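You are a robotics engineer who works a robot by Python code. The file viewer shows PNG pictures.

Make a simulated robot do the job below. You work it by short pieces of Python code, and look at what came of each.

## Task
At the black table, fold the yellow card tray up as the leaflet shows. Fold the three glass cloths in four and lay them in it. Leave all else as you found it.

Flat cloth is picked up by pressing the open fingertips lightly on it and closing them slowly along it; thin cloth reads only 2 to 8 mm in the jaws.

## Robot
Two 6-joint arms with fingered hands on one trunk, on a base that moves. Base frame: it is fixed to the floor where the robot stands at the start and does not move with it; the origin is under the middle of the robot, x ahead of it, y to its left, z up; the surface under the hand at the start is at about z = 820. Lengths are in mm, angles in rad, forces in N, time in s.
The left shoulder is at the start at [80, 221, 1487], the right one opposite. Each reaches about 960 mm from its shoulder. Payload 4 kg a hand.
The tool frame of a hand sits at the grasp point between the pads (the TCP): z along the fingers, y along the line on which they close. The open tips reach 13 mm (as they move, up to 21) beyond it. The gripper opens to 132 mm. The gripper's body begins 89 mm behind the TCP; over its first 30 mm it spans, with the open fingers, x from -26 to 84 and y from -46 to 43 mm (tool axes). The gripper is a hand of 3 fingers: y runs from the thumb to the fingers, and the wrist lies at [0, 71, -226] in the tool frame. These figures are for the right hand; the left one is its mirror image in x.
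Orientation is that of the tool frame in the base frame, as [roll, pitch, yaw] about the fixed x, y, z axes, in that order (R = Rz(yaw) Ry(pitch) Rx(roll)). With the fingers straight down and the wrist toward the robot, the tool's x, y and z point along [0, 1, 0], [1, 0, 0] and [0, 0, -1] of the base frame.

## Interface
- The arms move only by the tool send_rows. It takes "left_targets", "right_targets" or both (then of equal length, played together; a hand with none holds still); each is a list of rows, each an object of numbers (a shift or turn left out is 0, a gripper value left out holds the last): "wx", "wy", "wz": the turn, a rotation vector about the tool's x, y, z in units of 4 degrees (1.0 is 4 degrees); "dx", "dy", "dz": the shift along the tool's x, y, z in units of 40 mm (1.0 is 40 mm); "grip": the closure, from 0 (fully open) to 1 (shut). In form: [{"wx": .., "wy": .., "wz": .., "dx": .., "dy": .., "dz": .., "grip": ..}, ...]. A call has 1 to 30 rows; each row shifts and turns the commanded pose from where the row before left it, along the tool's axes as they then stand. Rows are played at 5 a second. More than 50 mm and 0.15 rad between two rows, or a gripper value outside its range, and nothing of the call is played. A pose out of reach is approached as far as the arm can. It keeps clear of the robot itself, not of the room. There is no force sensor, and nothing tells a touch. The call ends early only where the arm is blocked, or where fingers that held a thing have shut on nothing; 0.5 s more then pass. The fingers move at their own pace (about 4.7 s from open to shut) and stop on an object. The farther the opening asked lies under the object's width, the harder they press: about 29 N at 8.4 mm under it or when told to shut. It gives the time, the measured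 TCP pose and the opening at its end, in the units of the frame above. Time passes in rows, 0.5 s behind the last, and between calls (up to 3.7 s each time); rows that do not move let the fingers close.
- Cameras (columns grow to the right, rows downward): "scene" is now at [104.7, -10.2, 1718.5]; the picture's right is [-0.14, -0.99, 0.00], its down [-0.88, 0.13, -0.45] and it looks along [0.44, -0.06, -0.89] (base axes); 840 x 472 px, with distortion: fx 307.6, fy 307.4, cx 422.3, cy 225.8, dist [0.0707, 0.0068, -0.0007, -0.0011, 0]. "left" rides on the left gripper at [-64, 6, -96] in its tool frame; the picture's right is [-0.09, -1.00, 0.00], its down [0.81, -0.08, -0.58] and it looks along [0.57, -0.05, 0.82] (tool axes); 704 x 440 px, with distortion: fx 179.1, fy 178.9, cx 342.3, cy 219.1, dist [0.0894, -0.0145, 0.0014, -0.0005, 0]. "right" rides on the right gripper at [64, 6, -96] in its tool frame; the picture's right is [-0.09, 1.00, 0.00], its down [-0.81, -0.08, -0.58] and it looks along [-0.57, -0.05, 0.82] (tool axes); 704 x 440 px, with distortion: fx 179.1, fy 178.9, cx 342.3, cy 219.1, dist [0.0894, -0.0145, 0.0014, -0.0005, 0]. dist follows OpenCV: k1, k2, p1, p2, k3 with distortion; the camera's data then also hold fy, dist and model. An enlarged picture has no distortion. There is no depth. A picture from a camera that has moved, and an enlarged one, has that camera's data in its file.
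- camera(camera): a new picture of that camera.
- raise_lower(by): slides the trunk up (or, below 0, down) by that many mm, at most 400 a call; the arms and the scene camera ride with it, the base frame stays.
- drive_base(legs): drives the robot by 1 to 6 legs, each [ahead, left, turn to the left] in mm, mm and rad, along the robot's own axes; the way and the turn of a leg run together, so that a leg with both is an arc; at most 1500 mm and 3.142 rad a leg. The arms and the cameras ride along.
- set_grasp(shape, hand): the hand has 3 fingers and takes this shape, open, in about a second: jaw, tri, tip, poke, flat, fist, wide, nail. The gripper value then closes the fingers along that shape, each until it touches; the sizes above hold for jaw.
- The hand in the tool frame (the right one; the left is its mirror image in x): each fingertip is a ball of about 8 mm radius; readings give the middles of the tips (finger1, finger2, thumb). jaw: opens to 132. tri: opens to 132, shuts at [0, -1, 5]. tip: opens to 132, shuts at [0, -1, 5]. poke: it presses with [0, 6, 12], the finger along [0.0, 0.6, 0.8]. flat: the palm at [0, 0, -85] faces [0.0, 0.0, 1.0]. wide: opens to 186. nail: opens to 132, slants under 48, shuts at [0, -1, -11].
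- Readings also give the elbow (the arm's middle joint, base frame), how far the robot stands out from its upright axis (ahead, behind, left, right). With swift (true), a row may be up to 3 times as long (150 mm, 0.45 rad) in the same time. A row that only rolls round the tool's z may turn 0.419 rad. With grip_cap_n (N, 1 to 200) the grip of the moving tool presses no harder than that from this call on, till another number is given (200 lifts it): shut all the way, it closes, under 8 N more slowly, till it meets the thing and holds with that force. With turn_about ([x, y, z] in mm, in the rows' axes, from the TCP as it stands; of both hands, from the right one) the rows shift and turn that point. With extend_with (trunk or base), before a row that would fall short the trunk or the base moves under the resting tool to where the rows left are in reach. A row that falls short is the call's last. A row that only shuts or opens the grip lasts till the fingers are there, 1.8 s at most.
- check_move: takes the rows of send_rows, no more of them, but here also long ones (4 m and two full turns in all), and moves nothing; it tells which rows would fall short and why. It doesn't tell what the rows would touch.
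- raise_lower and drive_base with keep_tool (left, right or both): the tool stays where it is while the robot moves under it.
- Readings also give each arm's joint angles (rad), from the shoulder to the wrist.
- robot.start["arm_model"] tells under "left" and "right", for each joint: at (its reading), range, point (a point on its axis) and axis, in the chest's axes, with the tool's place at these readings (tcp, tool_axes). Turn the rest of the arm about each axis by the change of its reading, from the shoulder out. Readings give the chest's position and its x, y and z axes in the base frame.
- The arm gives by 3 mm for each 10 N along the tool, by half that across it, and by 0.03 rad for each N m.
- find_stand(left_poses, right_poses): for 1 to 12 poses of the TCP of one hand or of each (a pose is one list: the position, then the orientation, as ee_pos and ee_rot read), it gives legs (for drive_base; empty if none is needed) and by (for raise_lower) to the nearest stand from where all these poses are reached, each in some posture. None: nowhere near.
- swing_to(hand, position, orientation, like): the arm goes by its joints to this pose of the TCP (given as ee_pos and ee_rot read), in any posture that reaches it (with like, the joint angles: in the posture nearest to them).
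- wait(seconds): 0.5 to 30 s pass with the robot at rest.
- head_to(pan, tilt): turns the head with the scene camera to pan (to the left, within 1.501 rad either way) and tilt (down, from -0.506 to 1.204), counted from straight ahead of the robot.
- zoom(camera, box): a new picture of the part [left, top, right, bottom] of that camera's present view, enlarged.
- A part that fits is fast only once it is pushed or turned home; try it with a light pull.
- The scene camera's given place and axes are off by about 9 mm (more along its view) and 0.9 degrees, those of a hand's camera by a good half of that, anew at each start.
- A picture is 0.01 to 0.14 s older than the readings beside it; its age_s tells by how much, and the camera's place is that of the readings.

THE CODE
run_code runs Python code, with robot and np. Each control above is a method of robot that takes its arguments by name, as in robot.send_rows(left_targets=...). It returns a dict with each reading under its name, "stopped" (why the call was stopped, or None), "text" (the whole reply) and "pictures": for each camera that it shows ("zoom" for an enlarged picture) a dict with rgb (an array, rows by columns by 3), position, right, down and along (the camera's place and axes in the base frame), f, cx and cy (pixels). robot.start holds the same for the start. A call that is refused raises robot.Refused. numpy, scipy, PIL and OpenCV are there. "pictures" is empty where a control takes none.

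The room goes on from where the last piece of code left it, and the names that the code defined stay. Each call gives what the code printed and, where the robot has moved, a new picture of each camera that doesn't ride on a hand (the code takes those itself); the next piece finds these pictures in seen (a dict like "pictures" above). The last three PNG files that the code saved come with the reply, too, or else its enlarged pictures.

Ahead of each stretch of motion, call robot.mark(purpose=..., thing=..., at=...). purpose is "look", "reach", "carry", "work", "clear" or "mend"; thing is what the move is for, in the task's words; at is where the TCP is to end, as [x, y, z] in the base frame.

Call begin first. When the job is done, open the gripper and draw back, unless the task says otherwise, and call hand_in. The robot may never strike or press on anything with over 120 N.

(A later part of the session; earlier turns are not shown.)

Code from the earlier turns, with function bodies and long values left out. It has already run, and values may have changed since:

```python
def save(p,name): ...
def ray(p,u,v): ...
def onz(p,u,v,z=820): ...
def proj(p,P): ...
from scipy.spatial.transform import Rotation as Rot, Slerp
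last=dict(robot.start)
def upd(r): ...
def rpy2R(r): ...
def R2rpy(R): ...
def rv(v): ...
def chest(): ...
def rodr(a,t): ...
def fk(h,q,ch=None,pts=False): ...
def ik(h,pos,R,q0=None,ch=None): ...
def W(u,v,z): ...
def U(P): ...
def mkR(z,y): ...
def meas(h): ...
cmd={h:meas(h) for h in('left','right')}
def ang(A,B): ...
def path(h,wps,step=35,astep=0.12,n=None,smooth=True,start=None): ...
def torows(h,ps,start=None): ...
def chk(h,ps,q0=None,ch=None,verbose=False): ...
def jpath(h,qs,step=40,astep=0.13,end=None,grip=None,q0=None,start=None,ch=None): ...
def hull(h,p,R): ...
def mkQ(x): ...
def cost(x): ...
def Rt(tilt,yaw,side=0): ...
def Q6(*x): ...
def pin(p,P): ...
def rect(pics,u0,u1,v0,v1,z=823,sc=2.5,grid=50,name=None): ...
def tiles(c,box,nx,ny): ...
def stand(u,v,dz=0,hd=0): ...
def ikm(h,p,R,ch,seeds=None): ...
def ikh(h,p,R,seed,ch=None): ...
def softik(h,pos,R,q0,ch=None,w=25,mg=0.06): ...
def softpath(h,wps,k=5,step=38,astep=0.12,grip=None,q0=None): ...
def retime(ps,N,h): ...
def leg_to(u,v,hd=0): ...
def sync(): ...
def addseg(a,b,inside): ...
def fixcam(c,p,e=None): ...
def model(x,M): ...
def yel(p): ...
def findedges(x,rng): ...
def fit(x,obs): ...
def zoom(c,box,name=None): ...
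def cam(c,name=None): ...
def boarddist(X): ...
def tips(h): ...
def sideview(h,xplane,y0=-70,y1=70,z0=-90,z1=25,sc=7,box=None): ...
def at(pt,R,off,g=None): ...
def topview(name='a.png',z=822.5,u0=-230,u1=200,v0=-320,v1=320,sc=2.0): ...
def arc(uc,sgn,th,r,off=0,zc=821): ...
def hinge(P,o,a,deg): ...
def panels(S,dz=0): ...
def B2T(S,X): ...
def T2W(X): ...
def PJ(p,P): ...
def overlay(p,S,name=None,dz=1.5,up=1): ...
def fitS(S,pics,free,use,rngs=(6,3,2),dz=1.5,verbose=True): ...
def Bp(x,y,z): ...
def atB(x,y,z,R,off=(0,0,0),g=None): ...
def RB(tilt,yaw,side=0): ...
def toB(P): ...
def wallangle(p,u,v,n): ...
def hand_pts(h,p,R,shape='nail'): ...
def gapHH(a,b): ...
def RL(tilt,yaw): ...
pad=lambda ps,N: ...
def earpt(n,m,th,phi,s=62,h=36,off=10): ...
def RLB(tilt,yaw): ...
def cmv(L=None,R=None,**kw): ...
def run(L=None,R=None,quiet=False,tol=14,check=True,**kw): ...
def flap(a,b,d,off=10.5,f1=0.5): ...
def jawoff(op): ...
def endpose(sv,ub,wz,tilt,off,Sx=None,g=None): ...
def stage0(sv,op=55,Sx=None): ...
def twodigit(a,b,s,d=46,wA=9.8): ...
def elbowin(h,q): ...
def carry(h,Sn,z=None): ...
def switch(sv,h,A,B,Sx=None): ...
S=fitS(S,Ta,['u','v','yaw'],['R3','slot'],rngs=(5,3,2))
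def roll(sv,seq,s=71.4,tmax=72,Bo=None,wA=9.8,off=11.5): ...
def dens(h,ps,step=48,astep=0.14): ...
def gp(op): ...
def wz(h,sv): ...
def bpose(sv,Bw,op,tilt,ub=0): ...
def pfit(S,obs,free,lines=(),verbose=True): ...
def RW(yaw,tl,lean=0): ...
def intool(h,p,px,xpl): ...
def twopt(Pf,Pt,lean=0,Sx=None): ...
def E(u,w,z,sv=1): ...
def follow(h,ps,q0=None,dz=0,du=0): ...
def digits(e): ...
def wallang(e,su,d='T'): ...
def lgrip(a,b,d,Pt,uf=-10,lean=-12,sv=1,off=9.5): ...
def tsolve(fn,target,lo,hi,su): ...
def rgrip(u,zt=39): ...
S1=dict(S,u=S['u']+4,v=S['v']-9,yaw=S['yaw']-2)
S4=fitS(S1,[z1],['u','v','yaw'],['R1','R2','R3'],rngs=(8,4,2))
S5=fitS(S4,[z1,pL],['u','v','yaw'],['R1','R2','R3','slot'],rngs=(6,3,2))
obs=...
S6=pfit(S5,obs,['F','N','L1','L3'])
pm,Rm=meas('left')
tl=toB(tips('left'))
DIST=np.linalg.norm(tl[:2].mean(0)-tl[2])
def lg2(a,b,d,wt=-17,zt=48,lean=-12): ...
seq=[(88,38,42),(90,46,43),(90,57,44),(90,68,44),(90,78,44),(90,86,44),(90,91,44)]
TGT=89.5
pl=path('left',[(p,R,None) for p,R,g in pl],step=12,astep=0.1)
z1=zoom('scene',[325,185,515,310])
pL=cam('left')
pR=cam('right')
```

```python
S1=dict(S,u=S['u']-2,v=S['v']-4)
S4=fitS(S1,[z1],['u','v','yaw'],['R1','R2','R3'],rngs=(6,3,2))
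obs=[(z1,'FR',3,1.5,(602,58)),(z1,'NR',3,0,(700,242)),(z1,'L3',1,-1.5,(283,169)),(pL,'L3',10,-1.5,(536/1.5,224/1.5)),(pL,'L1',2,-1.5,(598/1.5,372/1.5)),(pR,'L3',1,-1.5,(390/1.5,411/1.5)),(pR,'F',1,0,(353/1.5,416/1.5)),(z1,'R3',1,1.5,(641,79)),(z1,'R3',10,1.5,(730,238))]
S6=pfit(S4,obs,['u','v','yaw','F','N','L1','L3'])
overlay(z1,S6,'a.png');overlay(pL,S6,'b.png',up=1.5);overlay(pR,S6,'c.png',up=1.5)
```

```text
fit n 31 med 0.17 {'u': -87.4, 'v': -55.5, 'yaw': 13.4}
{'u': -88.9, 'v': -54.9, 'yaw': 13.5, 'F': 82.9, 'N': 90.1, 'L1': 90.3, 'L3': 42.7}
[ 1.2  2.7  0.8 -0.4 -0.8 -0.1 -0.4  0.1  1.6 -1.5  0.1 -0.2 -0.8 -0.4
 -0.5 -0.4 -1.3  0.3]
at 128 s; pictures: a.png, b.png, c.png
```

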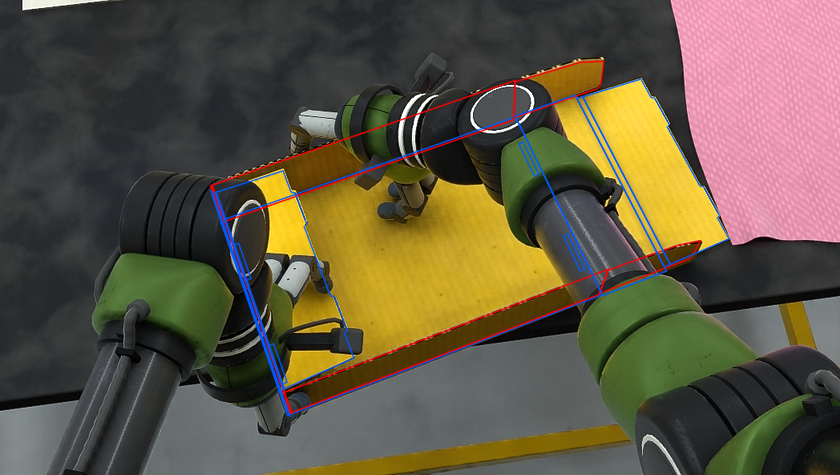

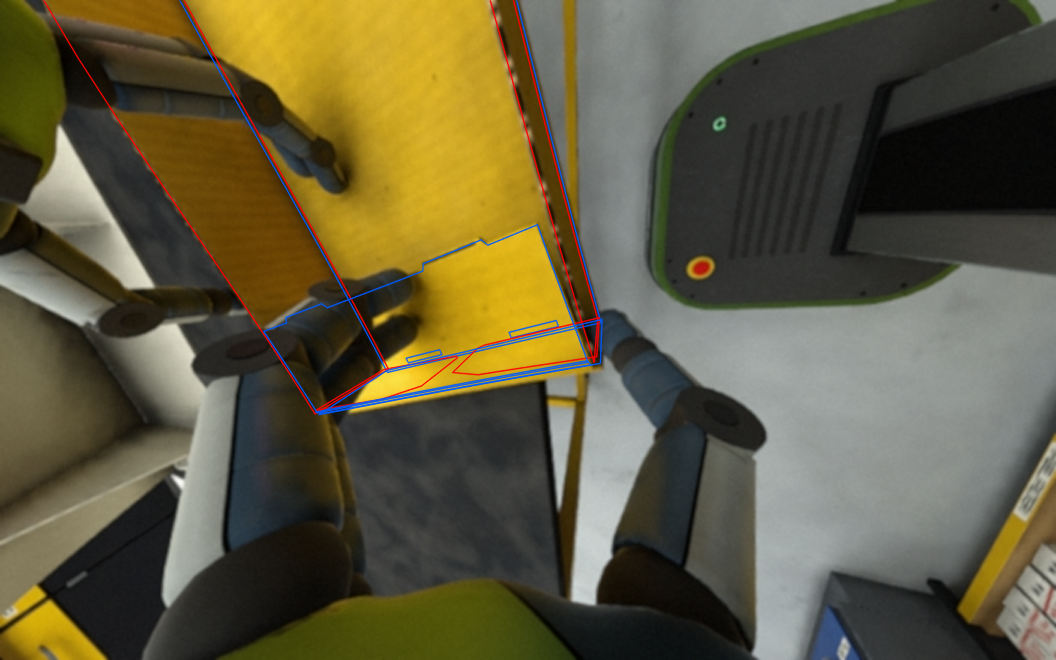

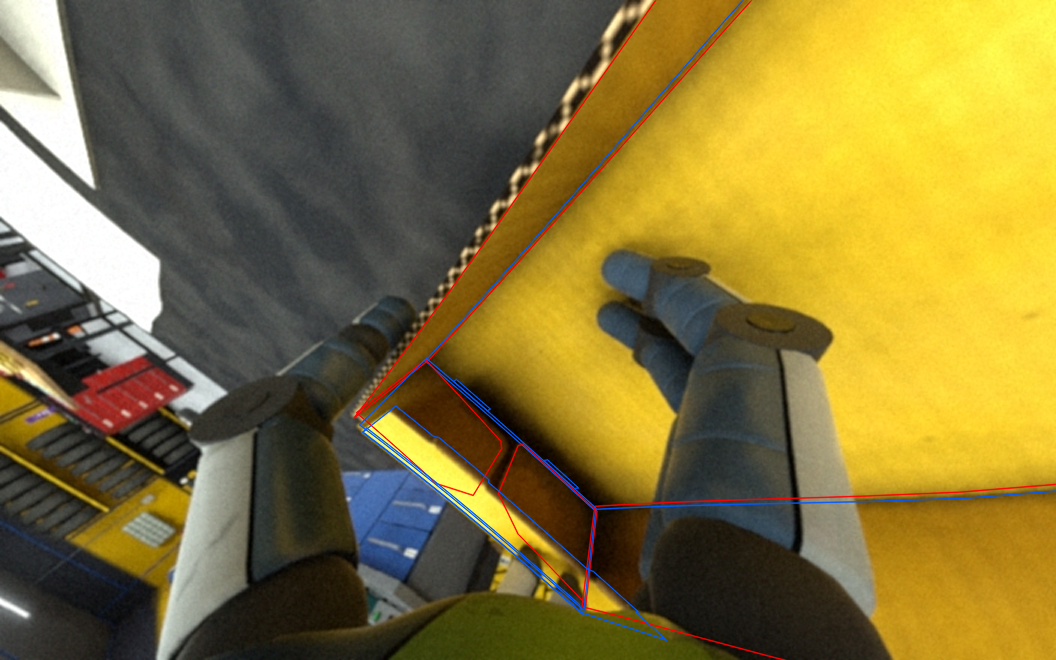

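```python
S.update(S6)
seq=[((-110,-12,50),-24,-12),((-116,-9,50),-24,-12),((-121,-5,49),-24,-12),((-124,2,48),-24,-12),((-125,10,46),-24,-12),((-123,20,44),-24,-11),((-114,29,42),-22,-10),((-100,35,40),-19,-9),((-84,38,38),-16,-7),((-68,38,36),-13,-6),((-52,36,34),-10,-5),((-37,32,32),-7,-3),((-24,27,30),-5,-2),((-13,22,28),-3,-1),((-5,17,26),-1,0),((0,12,25),0,0)]
pl=[lgrip(90,92,45,E(*t),uf=uf,lean=ln) for t,uf,ln in seq]
print(toB(tips('left')))
pp=cmd['left']
for e in pl:
    D=digits(e);q,w,mm=follow('left',[e]);print(round(132*(1-e[2])),'%.2f'%ang(pp[1],e[1]),wallang(e,-1),D['T'][0][0].round(0),D['F1'][0][0].round(0),D['F2'][0][0].round(0),'gap %.0f'%gapHH(hand_pts('right',*meas('right'),'jaw'),hand_pts('left',e[0],e[1],'jaw')),mm.min().round(2));pp=e
opm=max(132*(1-e[2]) for e in pl);k=int(np.argmin([e[2] for e in pl]))
pl=[(p,R,gp(max(opm,109)) if i<=k else g) for i,(p,R,g) in enumerate(pl)]
pl=dens('left',pl,astep=0.148);print(len(pl),cmv(pl,None))
```

```text
[[ -27.7   84.5  904.4]
 [ -15.2  103.8  900.5]
 [-103.9  135.3  872. ]]
85 0.05 86.0 [-110.  136.  871.] [-30.  80. 901.] [-18. 100. 896.] gap 47 0.16
92 0.02 79.75 [-116.  139.  871.] [-30.  80. 901.] [-18. 100. 896.] gap 50 0.15
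98 0.01 75.75 [-121.  143.  870.] [-30.  80. 901.] [-18. 100. 896.] gap 52 0.14
104 0.04 69.75 [-124.  150.  869.] [-31.  80. 901.] [-17. 100. 896.] gap 55 0.13
109 0.05 60.0 [-125.  158.  867.] [-31.  81. 901.] [-17. 100. 896.] gap 59 0.12
114 0.07 60.0 [-123.  168.  865.] [-32.  82. 901.] [-16. 100. 896.] gap 62 0.12
114 0.08 60.0 [-114.  177.  863.] [-30.  83. 900.] [-14. 100. 896.] gap 62 0.13
111 0.09 60.0 [-100.  183.  861.] [-28.  85. 900.] [-10. 100. 896.] gap 61 0.15
105 0.09 60.0 [-84. 186. 859.] [-26.  87. 899.] [ -6. 101. 896.] gap 59 0.19
98 0.10 60.0 [-68. 186. 857.] [-23.  89. 899.] [ -3. 101. 896.] gap 56 0.24
90 0.10 60.0 [-52. 184. 855.] [-21.  91. 898.] [  1. 101. 896.] gap 52 0.3
82 0.10 60.0 [-37. 180. 853.] [-18.  93. 898.] [  4. 101. 896.] gap 49 0.38
75 0.12 60.0 [-24. 175. 851.] [-17.  95. 897.] [  7. 100. 896.] gap 45 0.46
70 0.11 60.0 [-13. 170. 849.] [-15.  97. 897.] [  9. 100. 896.] gap 41 0.53
67 0.09 60.0 [ -5. 165. 847.] [-13.  98. 896.] [ 11.  99. 896.] gap 39 0.6
63 0.08 60.0 [ -0. 160. 846.] [-12.  98. 896.] [ 12.  98. 896.] gap 36 0.64
16 (True, 'every row is in reach')
at 128 s; pictures: scene
```

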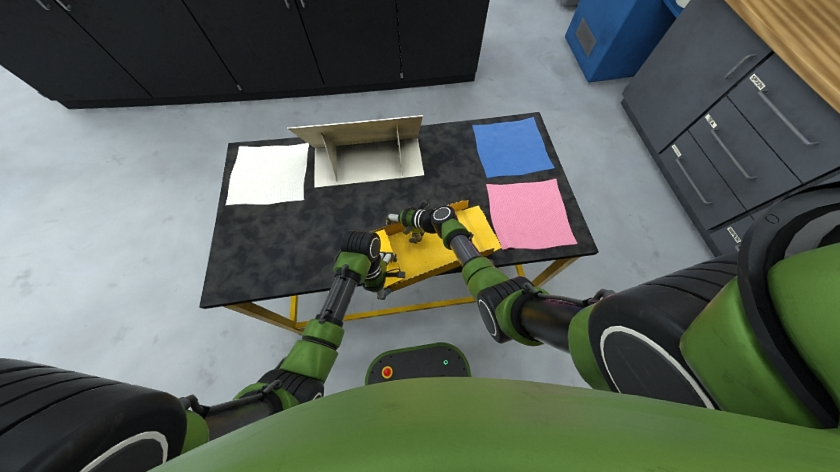

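```python
def densg(h,ps,op0,step=48,astep=0.148,gstep=5.6):
    out=[];p,R=cmd[h];op=op0
    for (p1,R1,g) in ps:
        op1=op if g is None else 132*(1-g)
        n=int(np.ceil(max(np.linalg.norm(p1-p)/step,ang(R,R1)/astep,abs(op1-op)/gstep-0.15,1e-6)))
        w=Rot.from_matrix(R.T@R1).as_rotvec()
        for k in range(1,n+1): out.append((p+(p1-p)*k/n,R@rv(w*k/n),None if g is None else gp(op+(op1-op)*k/n)))
        p,R,op=p1,R1,op1
    return out
def resamp(ps,start,op0,step=30,astep=0.13,gstep=5.4):
    P=np.array([start[0]]+[e[0] for e in ps]);Rs=[start[1]]+[e[1] for e in ps];O=np.array([op0]+[132*(1-e[2]) for e in ps]);s=[0]
    for i in range(1,len(P)): s.append(s[-1]+max(np.linalg.norm(P[i]-P[i-1])/step,ang(Rs[i-1],Rs[i])/astep,abs(O[i]-O[i-1])/gstep,0.05))
    s=np.array(s);N=int(np.ceil(s[-1]));ts=np.minimum(np.linspace(0,s[-1],N+1)[1:],s[-1]);sl=Slerp(s,Rot.from_matrix(np.array(Rs)))
    return [(np.array([np.interp(t,s,P[:,k]) for k in range(3)]),sl([t]).as_matrix()[0],gp(float(np.interp(t,s,O)))) for t in ts]
raw=[lgrip(90,92,45,E(*t),uf=uf,lean=ln) for t,uf,ln in seq]
pl=resamp(raw,cmd['left'],78)
k=int(np.argmin([e[2] for e in pl]));pl=[(p,R,pl[k][2] if i<=k else g) for i,(p,R,g) in enumerate(pl)]
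print(len(pl),[round(132*(1-e[2])) for e in pl])
robot.mark(purpose='work',thing='left end wall of the yellow card tray',at=list(map(float,pl[-1][0])))
try: run(L=pl)
except RuntimeError as e: print(e)
print(wz('left',1),toB(tips('right')),last['right_gripper_width'])
z1=zoom('scene',[325,185,515,310]);pL=cam('left');pR=zoom('right',[200,200,480,440])
overlay(z1,S,'a.png');overlay(pL,S,'b.png',up=1.5);overlay(pR,S,'c.png')
```

```text
17 [114, 114, 114, 114, 114, 114, 114, 111, 106, 100, 95, 90, 85, 79, 74, 69, 63]
left t 132.3 at [-117.3   74.9  875.3] err [2.4 1.5 0. ] ang 0.004 w 64.7
[[ -9.  -49.2  77.5]
 [ 14.2 -49.1  76. ]
 [  2.5  13.7  25.5]] [[ 62.5 -12.6 831.6]
 [ 46.3   5.1 832.5]
 [117.1  59.1 870.1]] 78.1
at 132 s; pictures: scene, a.png, b.png, c.png
```

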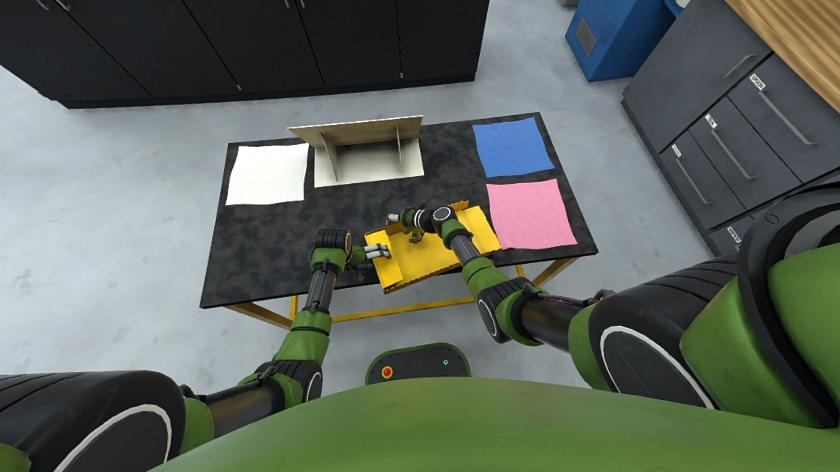

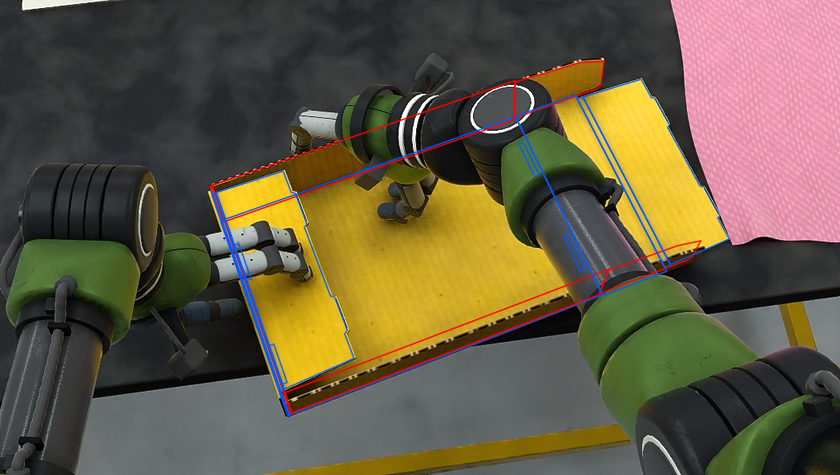

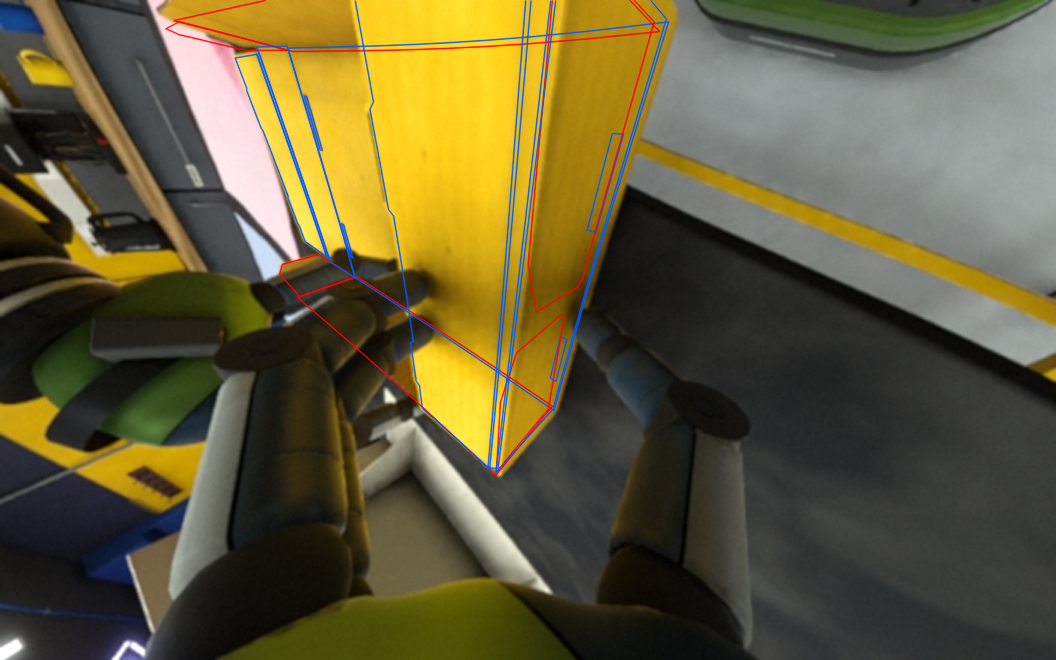

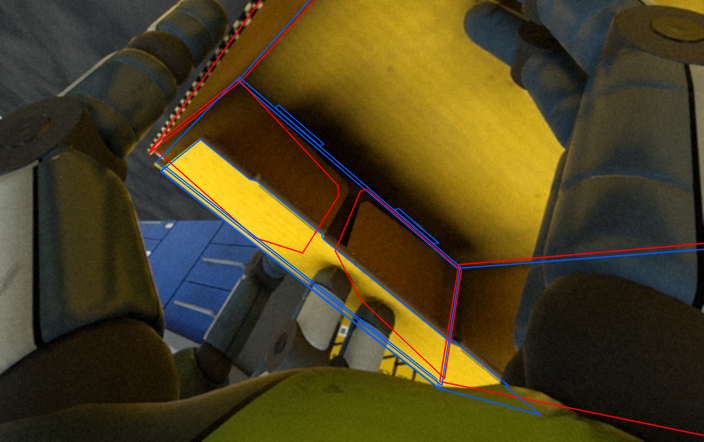

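```python
def rollpose(sv,b,d,zt,a=90,wt=10.0,ub=0,off=9.5):
    c=flap(a,b,d,off=off);return twopt(E(ub,c[0],c[1],sv),E(ub,wt,zt,sv),0)
raw=[rollpose(1,b,d,zt,wt=wt) for b,d,zt,wt in[(100,45,25,11),(110,45,24,10.5),(120,45,23,10),(130,46,22,10),(140,47,21,10),(150,48,20,10)]]
pl=resamp(raw,cmd['left'],63,astep=0.11,gstep=4.5)
for e in pl:
    D=digits(e);print(round(132*(1-e[2])),D['T'][0][0].round(0),D['F1'][0][0].round(0),'gap %.0f'%gapHH(hand_pts('right',*meas('right'),'jaw'),hand_pts('left',e[0],e[1],'jaw')))
e=rollpose(1,180,48,17);print('end gap %.0f'%gapHH(hand_pts('right',*meas('right'),'jaw'),hand_pts('left',e[0],e[1],'jaw')),132*(1-e[2]))
print(cmv(pl+resamp([e],pl[-1],30),None))
```

```text
59 [  0. 159. 846.] [-12.  97. 889.] gap 39
54 [ -0. 159. 845.] [-12.  98. 881.] gap 43
50 [  0. 158. 844.] [-12.  99. 874.] gap 45
45 [  0. 158. 844.] [-12. 101. 866.] gap 48
41 [  0. 158. 843.] [-12. 103. 860.] gap 49
37 [ -0. 158. 842.] [-12. 106. 854.] gap 49
32 [  0. 158. 841.] [-12. 110. 849.] gap 51
end gap 23 9.144079548889636
(True, 'every row is in reach')
at 132 s; pictures: scene
```

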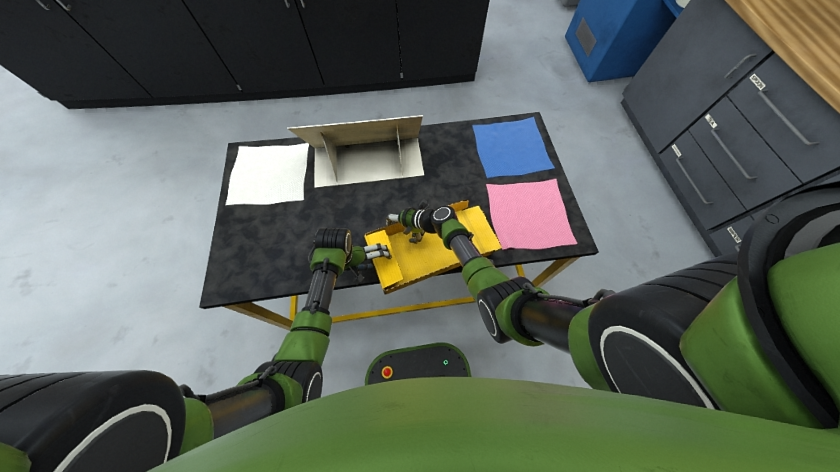

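```python
robot.mark(purpose='work',thing='left inner wall of the yellow card tray',at=list(map(float,pl[-1][0])))
try: run(L=pl)
except RuntimeError as e: print(e)
print(wz('left',1),toB(tips('right')),last['right_gripper_width'])
S.update(L2=75,L3=75,N=84)
z1=zoom('scene',[325,185,515,310]);pL=cam('left');pR=zoom('right',[200,200,480,440])
overlay(z1,S,'a.png');overlay(pL,S,'b.png',up=1.5);overlay(pR,S,'c.png')
```

```text
left t 134.3 at [-116.9   76.   851.5] err [3.4 0.3 1.6] ang 0.003 w 44.7
[[ -8.4 -44.4  31.8]
 [ 15.8 -45.2  31.4]
 [  3.1  13.5  23.5]] [[ 62.6 -12.8 832.1]
 [ 46.    4.9 832.5]
 [116.9  58.7 870.2]] 77.9
at 135 s; pictures: scene, a.png, b.png, c.png
```

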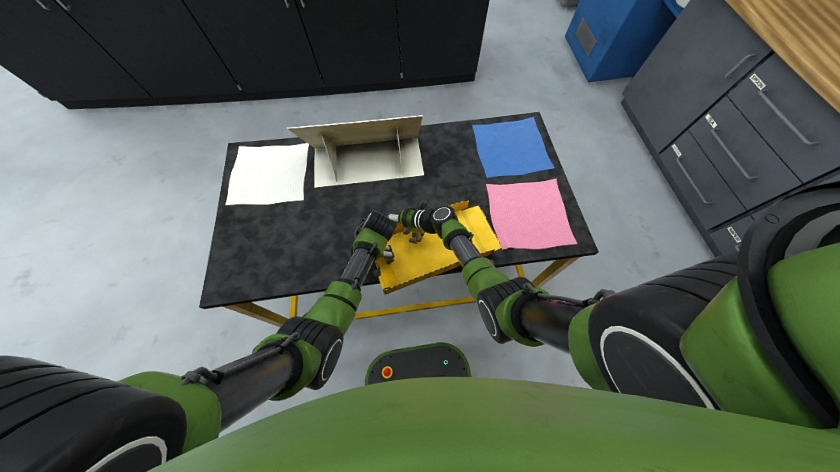

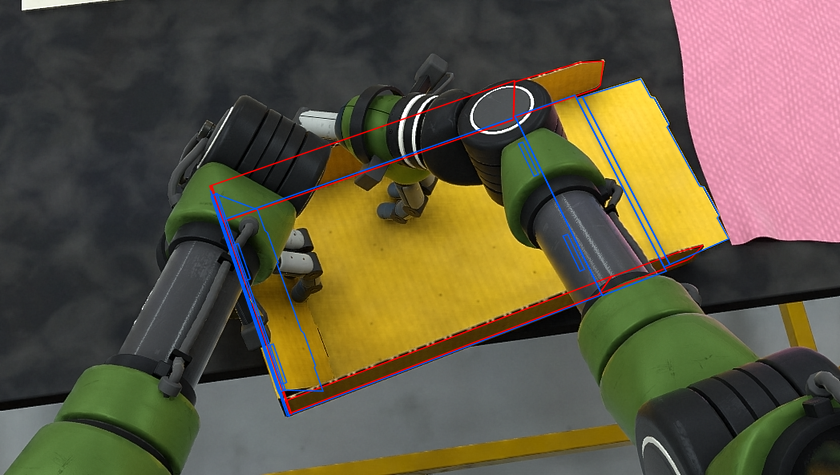

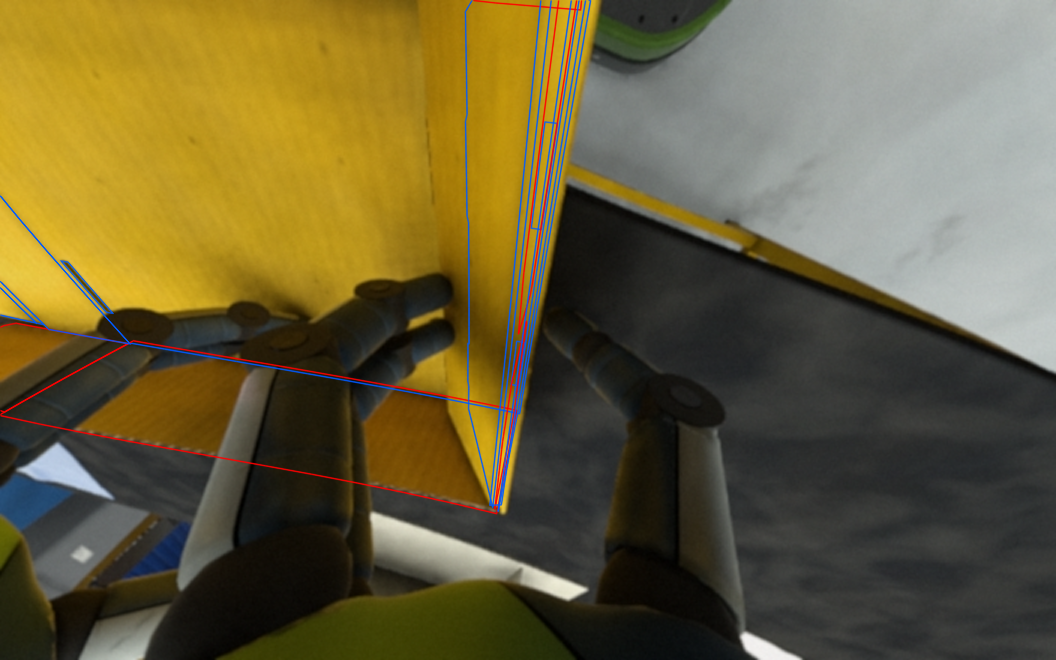

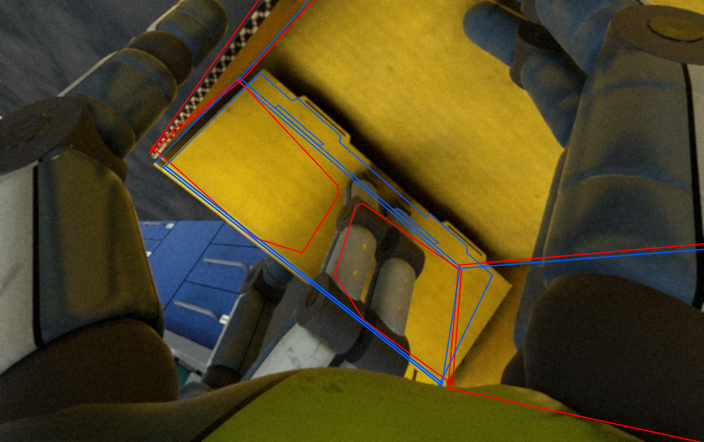

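```python
print([k for k in last if 'cap' in k or 'force' in k], [l for l in last['text'].split('\n') if 'cap' in l or 'grip' in l])
e0=rollpose(1,150,48,20)
raw=[rollpose(1,b,d,zt,wt=10) for b,d,zt in[(156,48,19),(162,48,18)]]
pl=[e0,e0]+resamp(raw,e0,32,astep=0.11,gstep=4.5)
print([round(132*(1-e[2])) for e in pl])
try: run(L=pl,grip_cap_n=30)
except RuntimeError as e: print(e)
print(wz('left',1),toB(tips('right')),last['right_gripper_width'])
S.update(L2=81,L3=81)
z1=zoom('scene',[325,185,515,310]);pL=cam('left');pR=zoom('right',[200,200,480,440])
overlay(z1,S,'a.png');overlay(pL,S,'b.png',up=1.5);overlay(pR,S,'c.png')
```

```text
[] ['left_gripper_width: 44.7', 'right_gripper_width: 77.9']
[32, 32, 28, 24]
left t 136.3 at [-117.7   79.3  846.7] err [3.5 0.  1. ] ang 0.006 w 31.5
[[ -8.6 -34.9  23.3]
 [ 15.6 -35.2  23.2]
 [  3.9   9.5  21.1]] [[ 62.8 -12.7 832.1]
 [ 46.1   5.  832.5]
 [117.   58.8 870.2]] 77.9
at 137 s; pictures: scene, a.png, b.png, c.png
```

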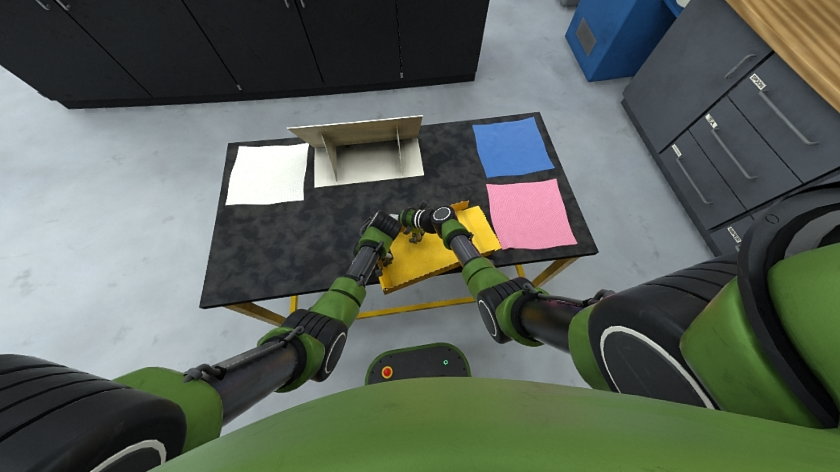

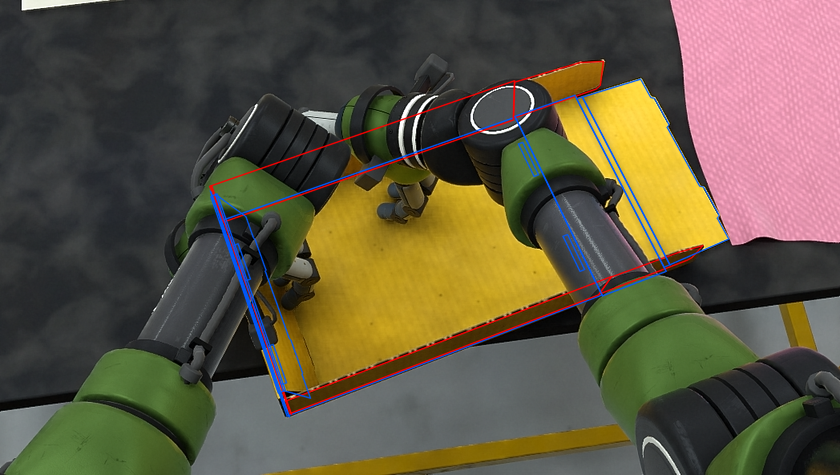

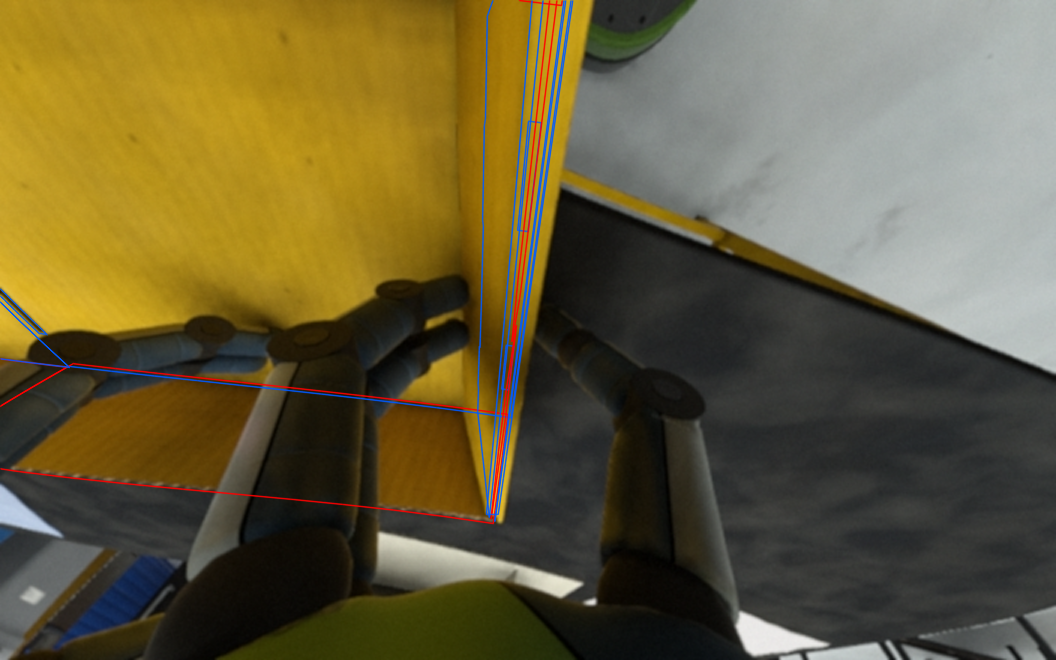

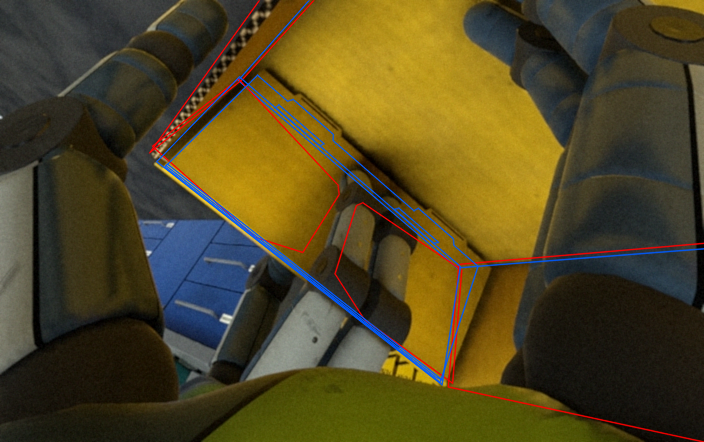

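```python
def pinchpose(sv,w,z,tilt=0,g=1.0,ub=0): 
    e=endpose(sv,ub,(w,z),tilt,np.array([0,-0.5,4.7]));return (e[0],e[1],g)
pl=[pinchpose(1,w,17.5,t) for w,t in[(-9,-1.5),(-7.5,-1.5),(-6,-1),(-4.5,-0.5),(-3.5,0),(-3.5,0),(-3.5,0)]]
try: run(L=pl,grip_cap_n=200)
except RuntimeError as e: print(e)
print(wz('left',1),toB(tips('right')),last['right_gripper_width'])
S.update(L2=90,L3=90)
z1=zoom('scene',[325,185,515,310]);pL=cam('left');pR=zoom('right',[260,220,440,400])
overlay(z1,S,'a.png');overlay(pL,S,'b.png',up=1.5);save(pR,'c.png')
```

```text
left t 138.9 at [-118.4   82.   845.2] err [ 4.1 -3.1  2.2] ang 0.013 w 24.4
[[ -9.  -26.8  20.9]
 [ 15.7 -27.   21. ]
 [  3.5   7.6  21.3]] [[ 62.5 -13.1 832.1]
 [ 45.8   4.6 832.5]
 [116.7  58.3 870.4]] 77.9
at 139 s; pictures: scene, a.png, b.png, c.png
```

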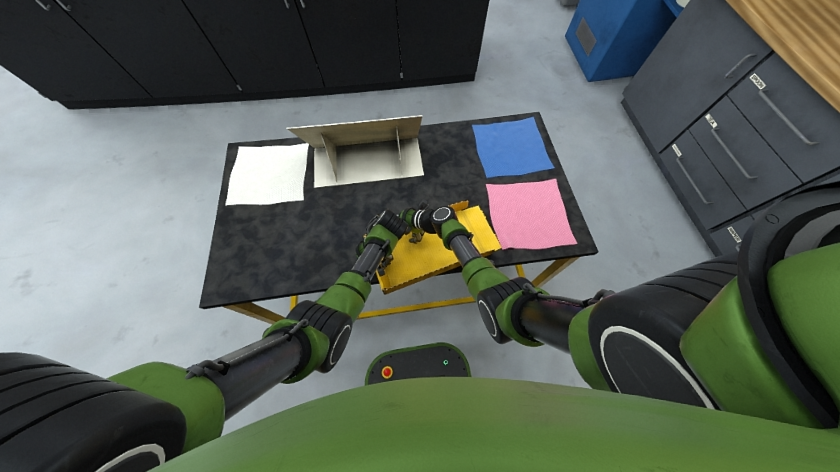

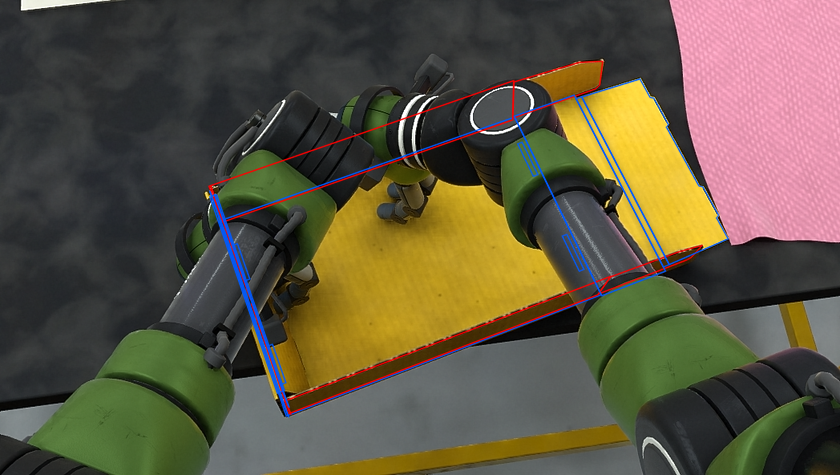

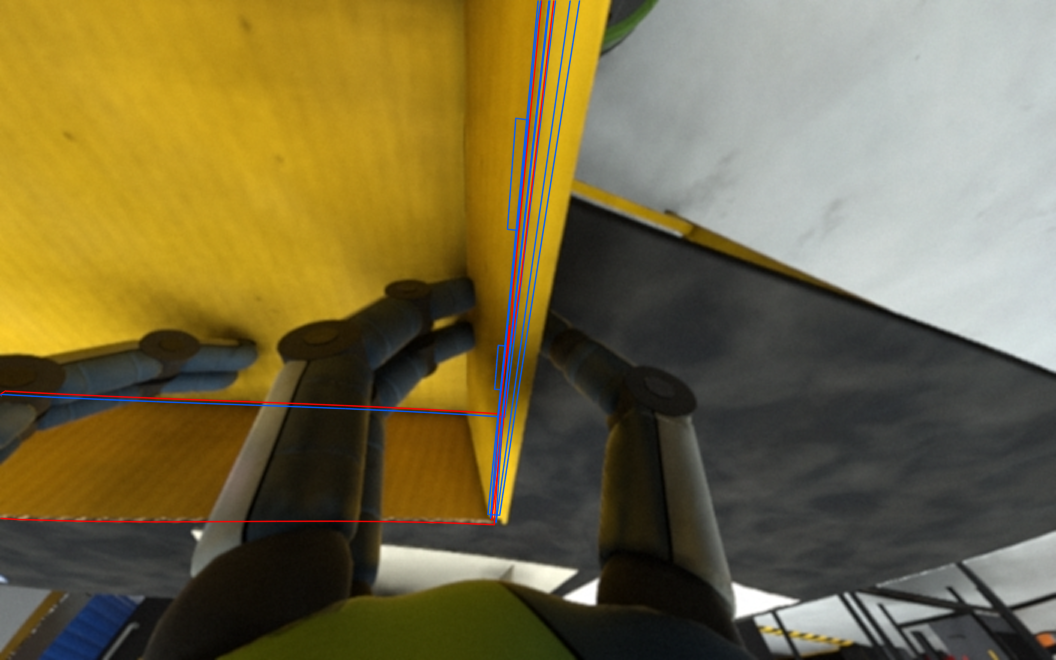

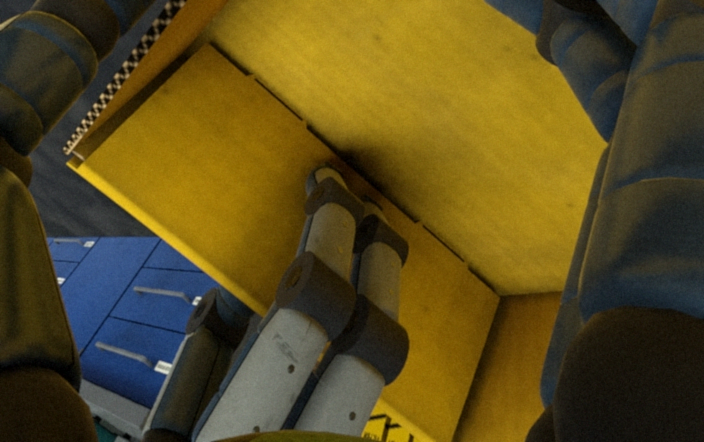

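```python
r=upd(robot.wait(seconds=0.5));print(last['left_gripper_width'],wz('left',1),last['left_fingertips'])
za=zoom('scene',[365,255,415,300],'a.png');zb=zoom('right',[265,245,345,305],'b.png');zc=zoom('left',[280,250,390,360],'c.png')
S1=dict(S,L2=80,L3=80,L1=87)
obs=[(pR,'L3',1,-1.5,(211,43)),(pR,'L3',10,-1.5,(499,296)),(pR,'L1',1,-1.5,(67,164))]
S2=pfit(S1,obs,['L1','L3'])
```

```text
24.9 [[ -9.  -26.5  20.7]
 [ 15.7 -26.7  20.8]
 [  3.5   7.9  21.1]] [[-12.3, 18.8, 3.7], [12.4, 19.0, 3.7], [0.2, -15.6, 2.9]]
{'L1': 92.8, 'L3': 81.1}
[-2.1 -0.3  0.   0.6  1.  -1.6]
at 140 s; pictures: scene, a.png, b.png, c.png
```

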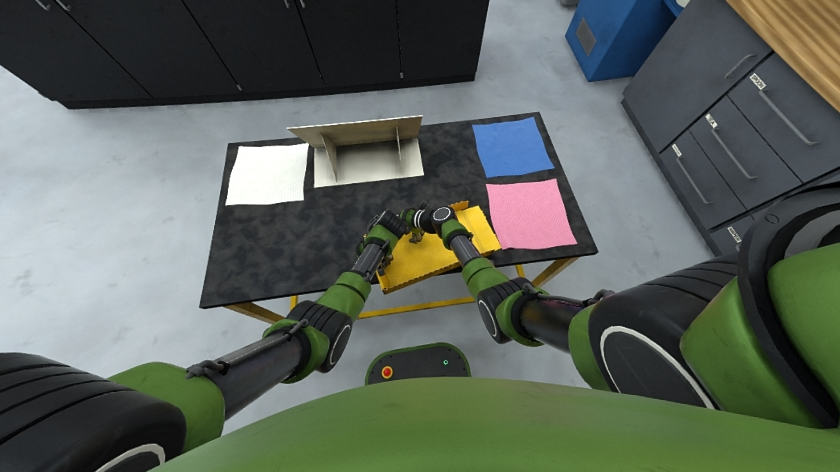

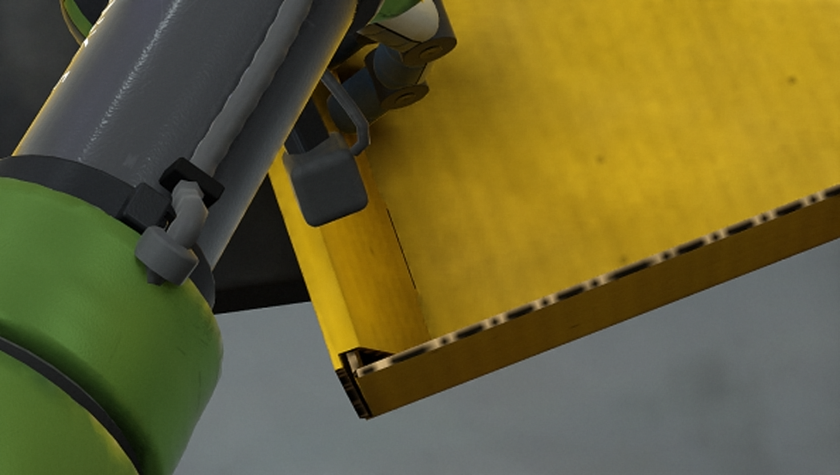

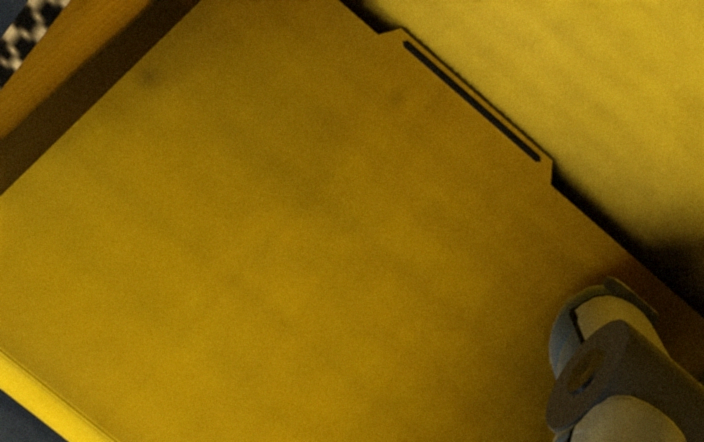

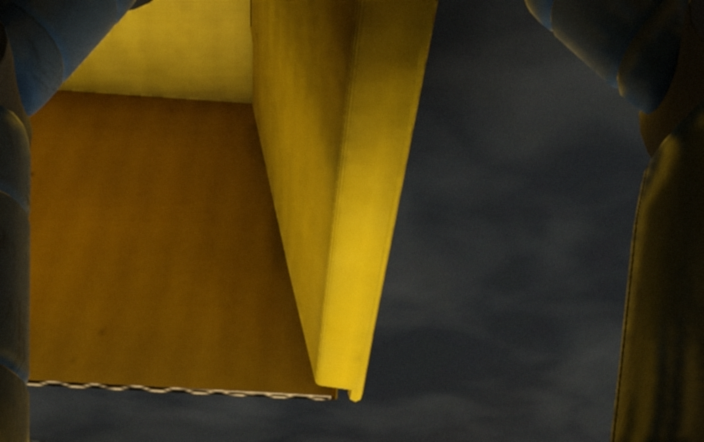

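```python
pl=[pinchpose(1,w,z,t) for w,z,t in[(-3.5,20,1),(-3.5,22.5,3),(-3,24.5,5),(-3,25.5,6),(-3,25.5,6)]]
try: run(L=pl)
except RuntimeError as e: print(e)
print(wz('left',1),toB(tips('right')),last['right_gripper_width'],last['left_fingertips'])
za=zoom('scene',[365,255,415,300],'a.png');pL=cam('left');pR=zoom('right',[260,220,440,400],'c.png');overlay(pL,S,'b.png',up=1.5)
```

```text
left t 141.1 at [-120.9   86.9  846.8] err [ 1.9  0.9 -4.2] ang 0.004 w 13.6
[[-10.1 -13.4  23.6]
 [ 14.2 -14.3  23.4]
 [  1.7   7.8  23.3]] [[ 61.6 -13.  832.7]
 [ 44.4   3.4 832.7]
 [117.1  58.5 870.7]] 79.4 [[-12.1, 10.6, 3.5], [12.2, 11.3, 3.8], [-0.4, -10.6, 1.6]]
at 141 s; pictures: scene, a.png, c.png, b.png
```

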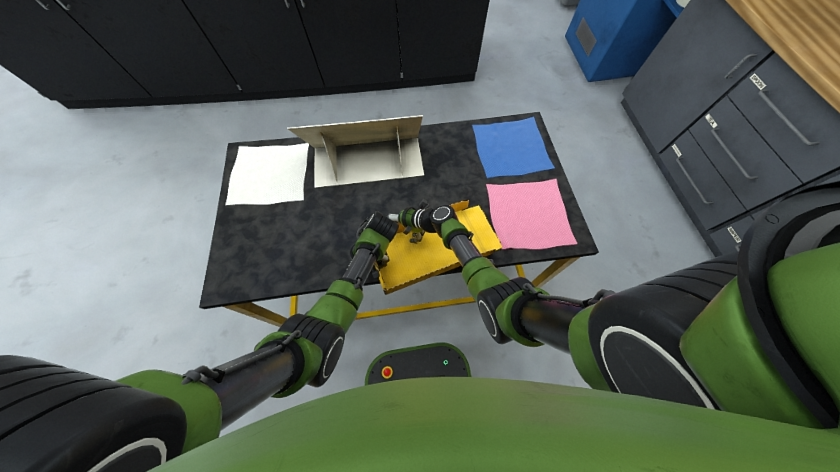

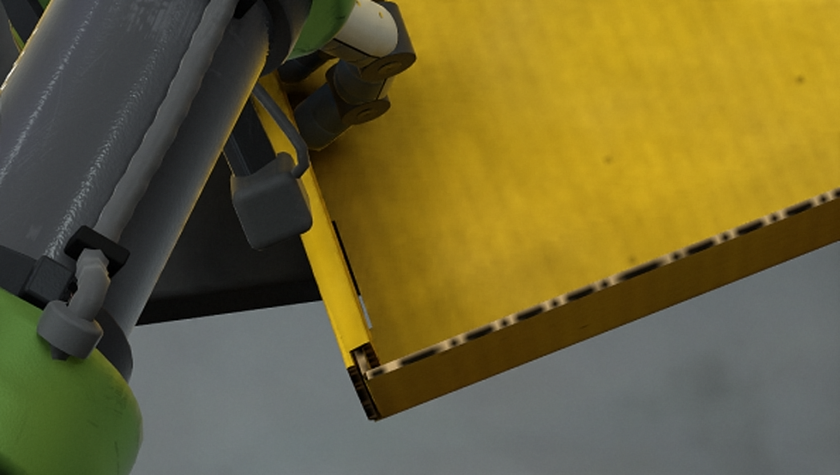

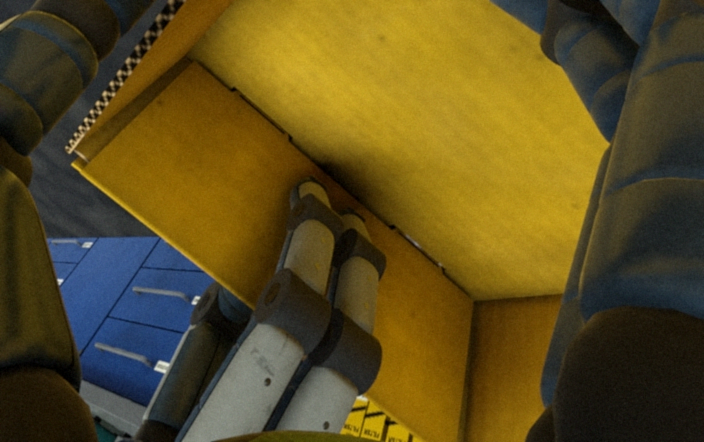

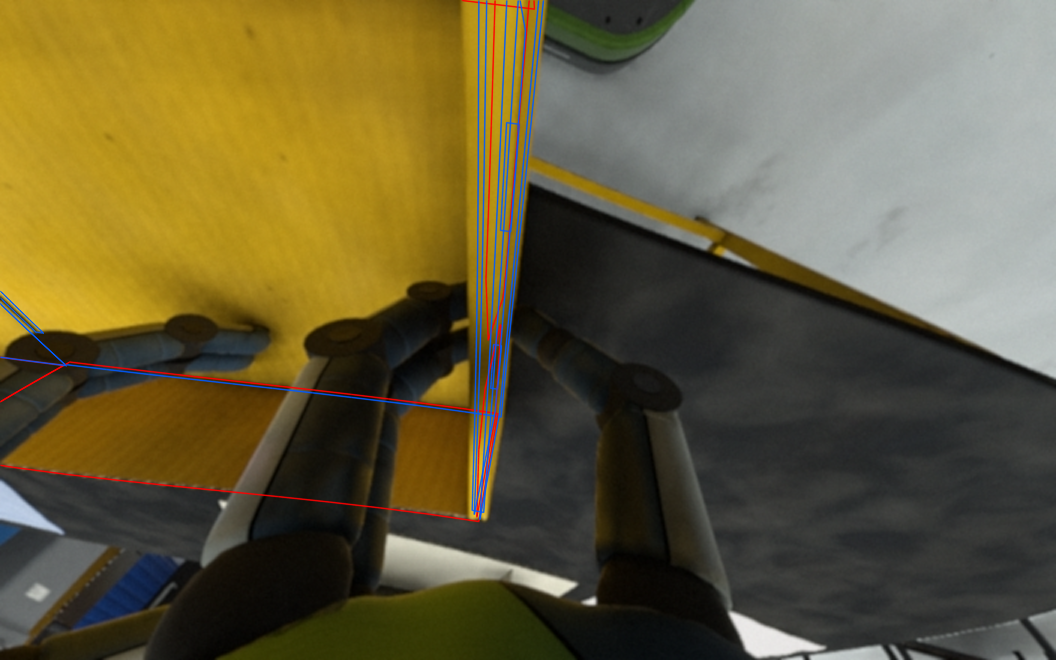

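```python
pl=[pinchpose(1,w,z,t) for w,z,t in[(-3,22,4),(-3,18.5,1),(-3,15.5,-2),(-3,14,-3),(-3,14,-3)]]
robot.mark(purpose='work',thing='tabs of the left inner wall',at=list(map(float,pl[-1][0])))
try: r=run(L=pl)
except RuntimeError as e: print(e)
print(wz('left',1),toB(tips('right')),last['right_gripper_width'],last['left_fingertips'])
print([l for l in last['text'].split('\n') if not l.startswith(('left','right','chest','trunk','robot','stands','head'))])
za=zoom('scene',[365,255,415,300],'a.png');pR=zoom('right',[260,220,440,400],'c.png');zb=zoom('right',[265,245,345,305],'b.png')
```

```text
left t 142.4 at [-119.4   85.6  843.9] err [3.2 0.3 4.4] ang 0.007 w 14.3
[[ -9.6 -14.6  19.1]
 [ 15.  -14.1  19.7]
 [  3.5   7.4  22.1]] [[ 61.5 -14.  832.5]
 [ 44.9   3.2 831.1]
 [116.3  57.9 870.4]] 79.2 [[-12.8, 10.6, 3.4], [11.8, 10.0, 3.0], [0.3, -11.6, 1.6]]
['time_s: 142.4']
at 142 s; pictures: scene, a.png, c.png, b.png
```

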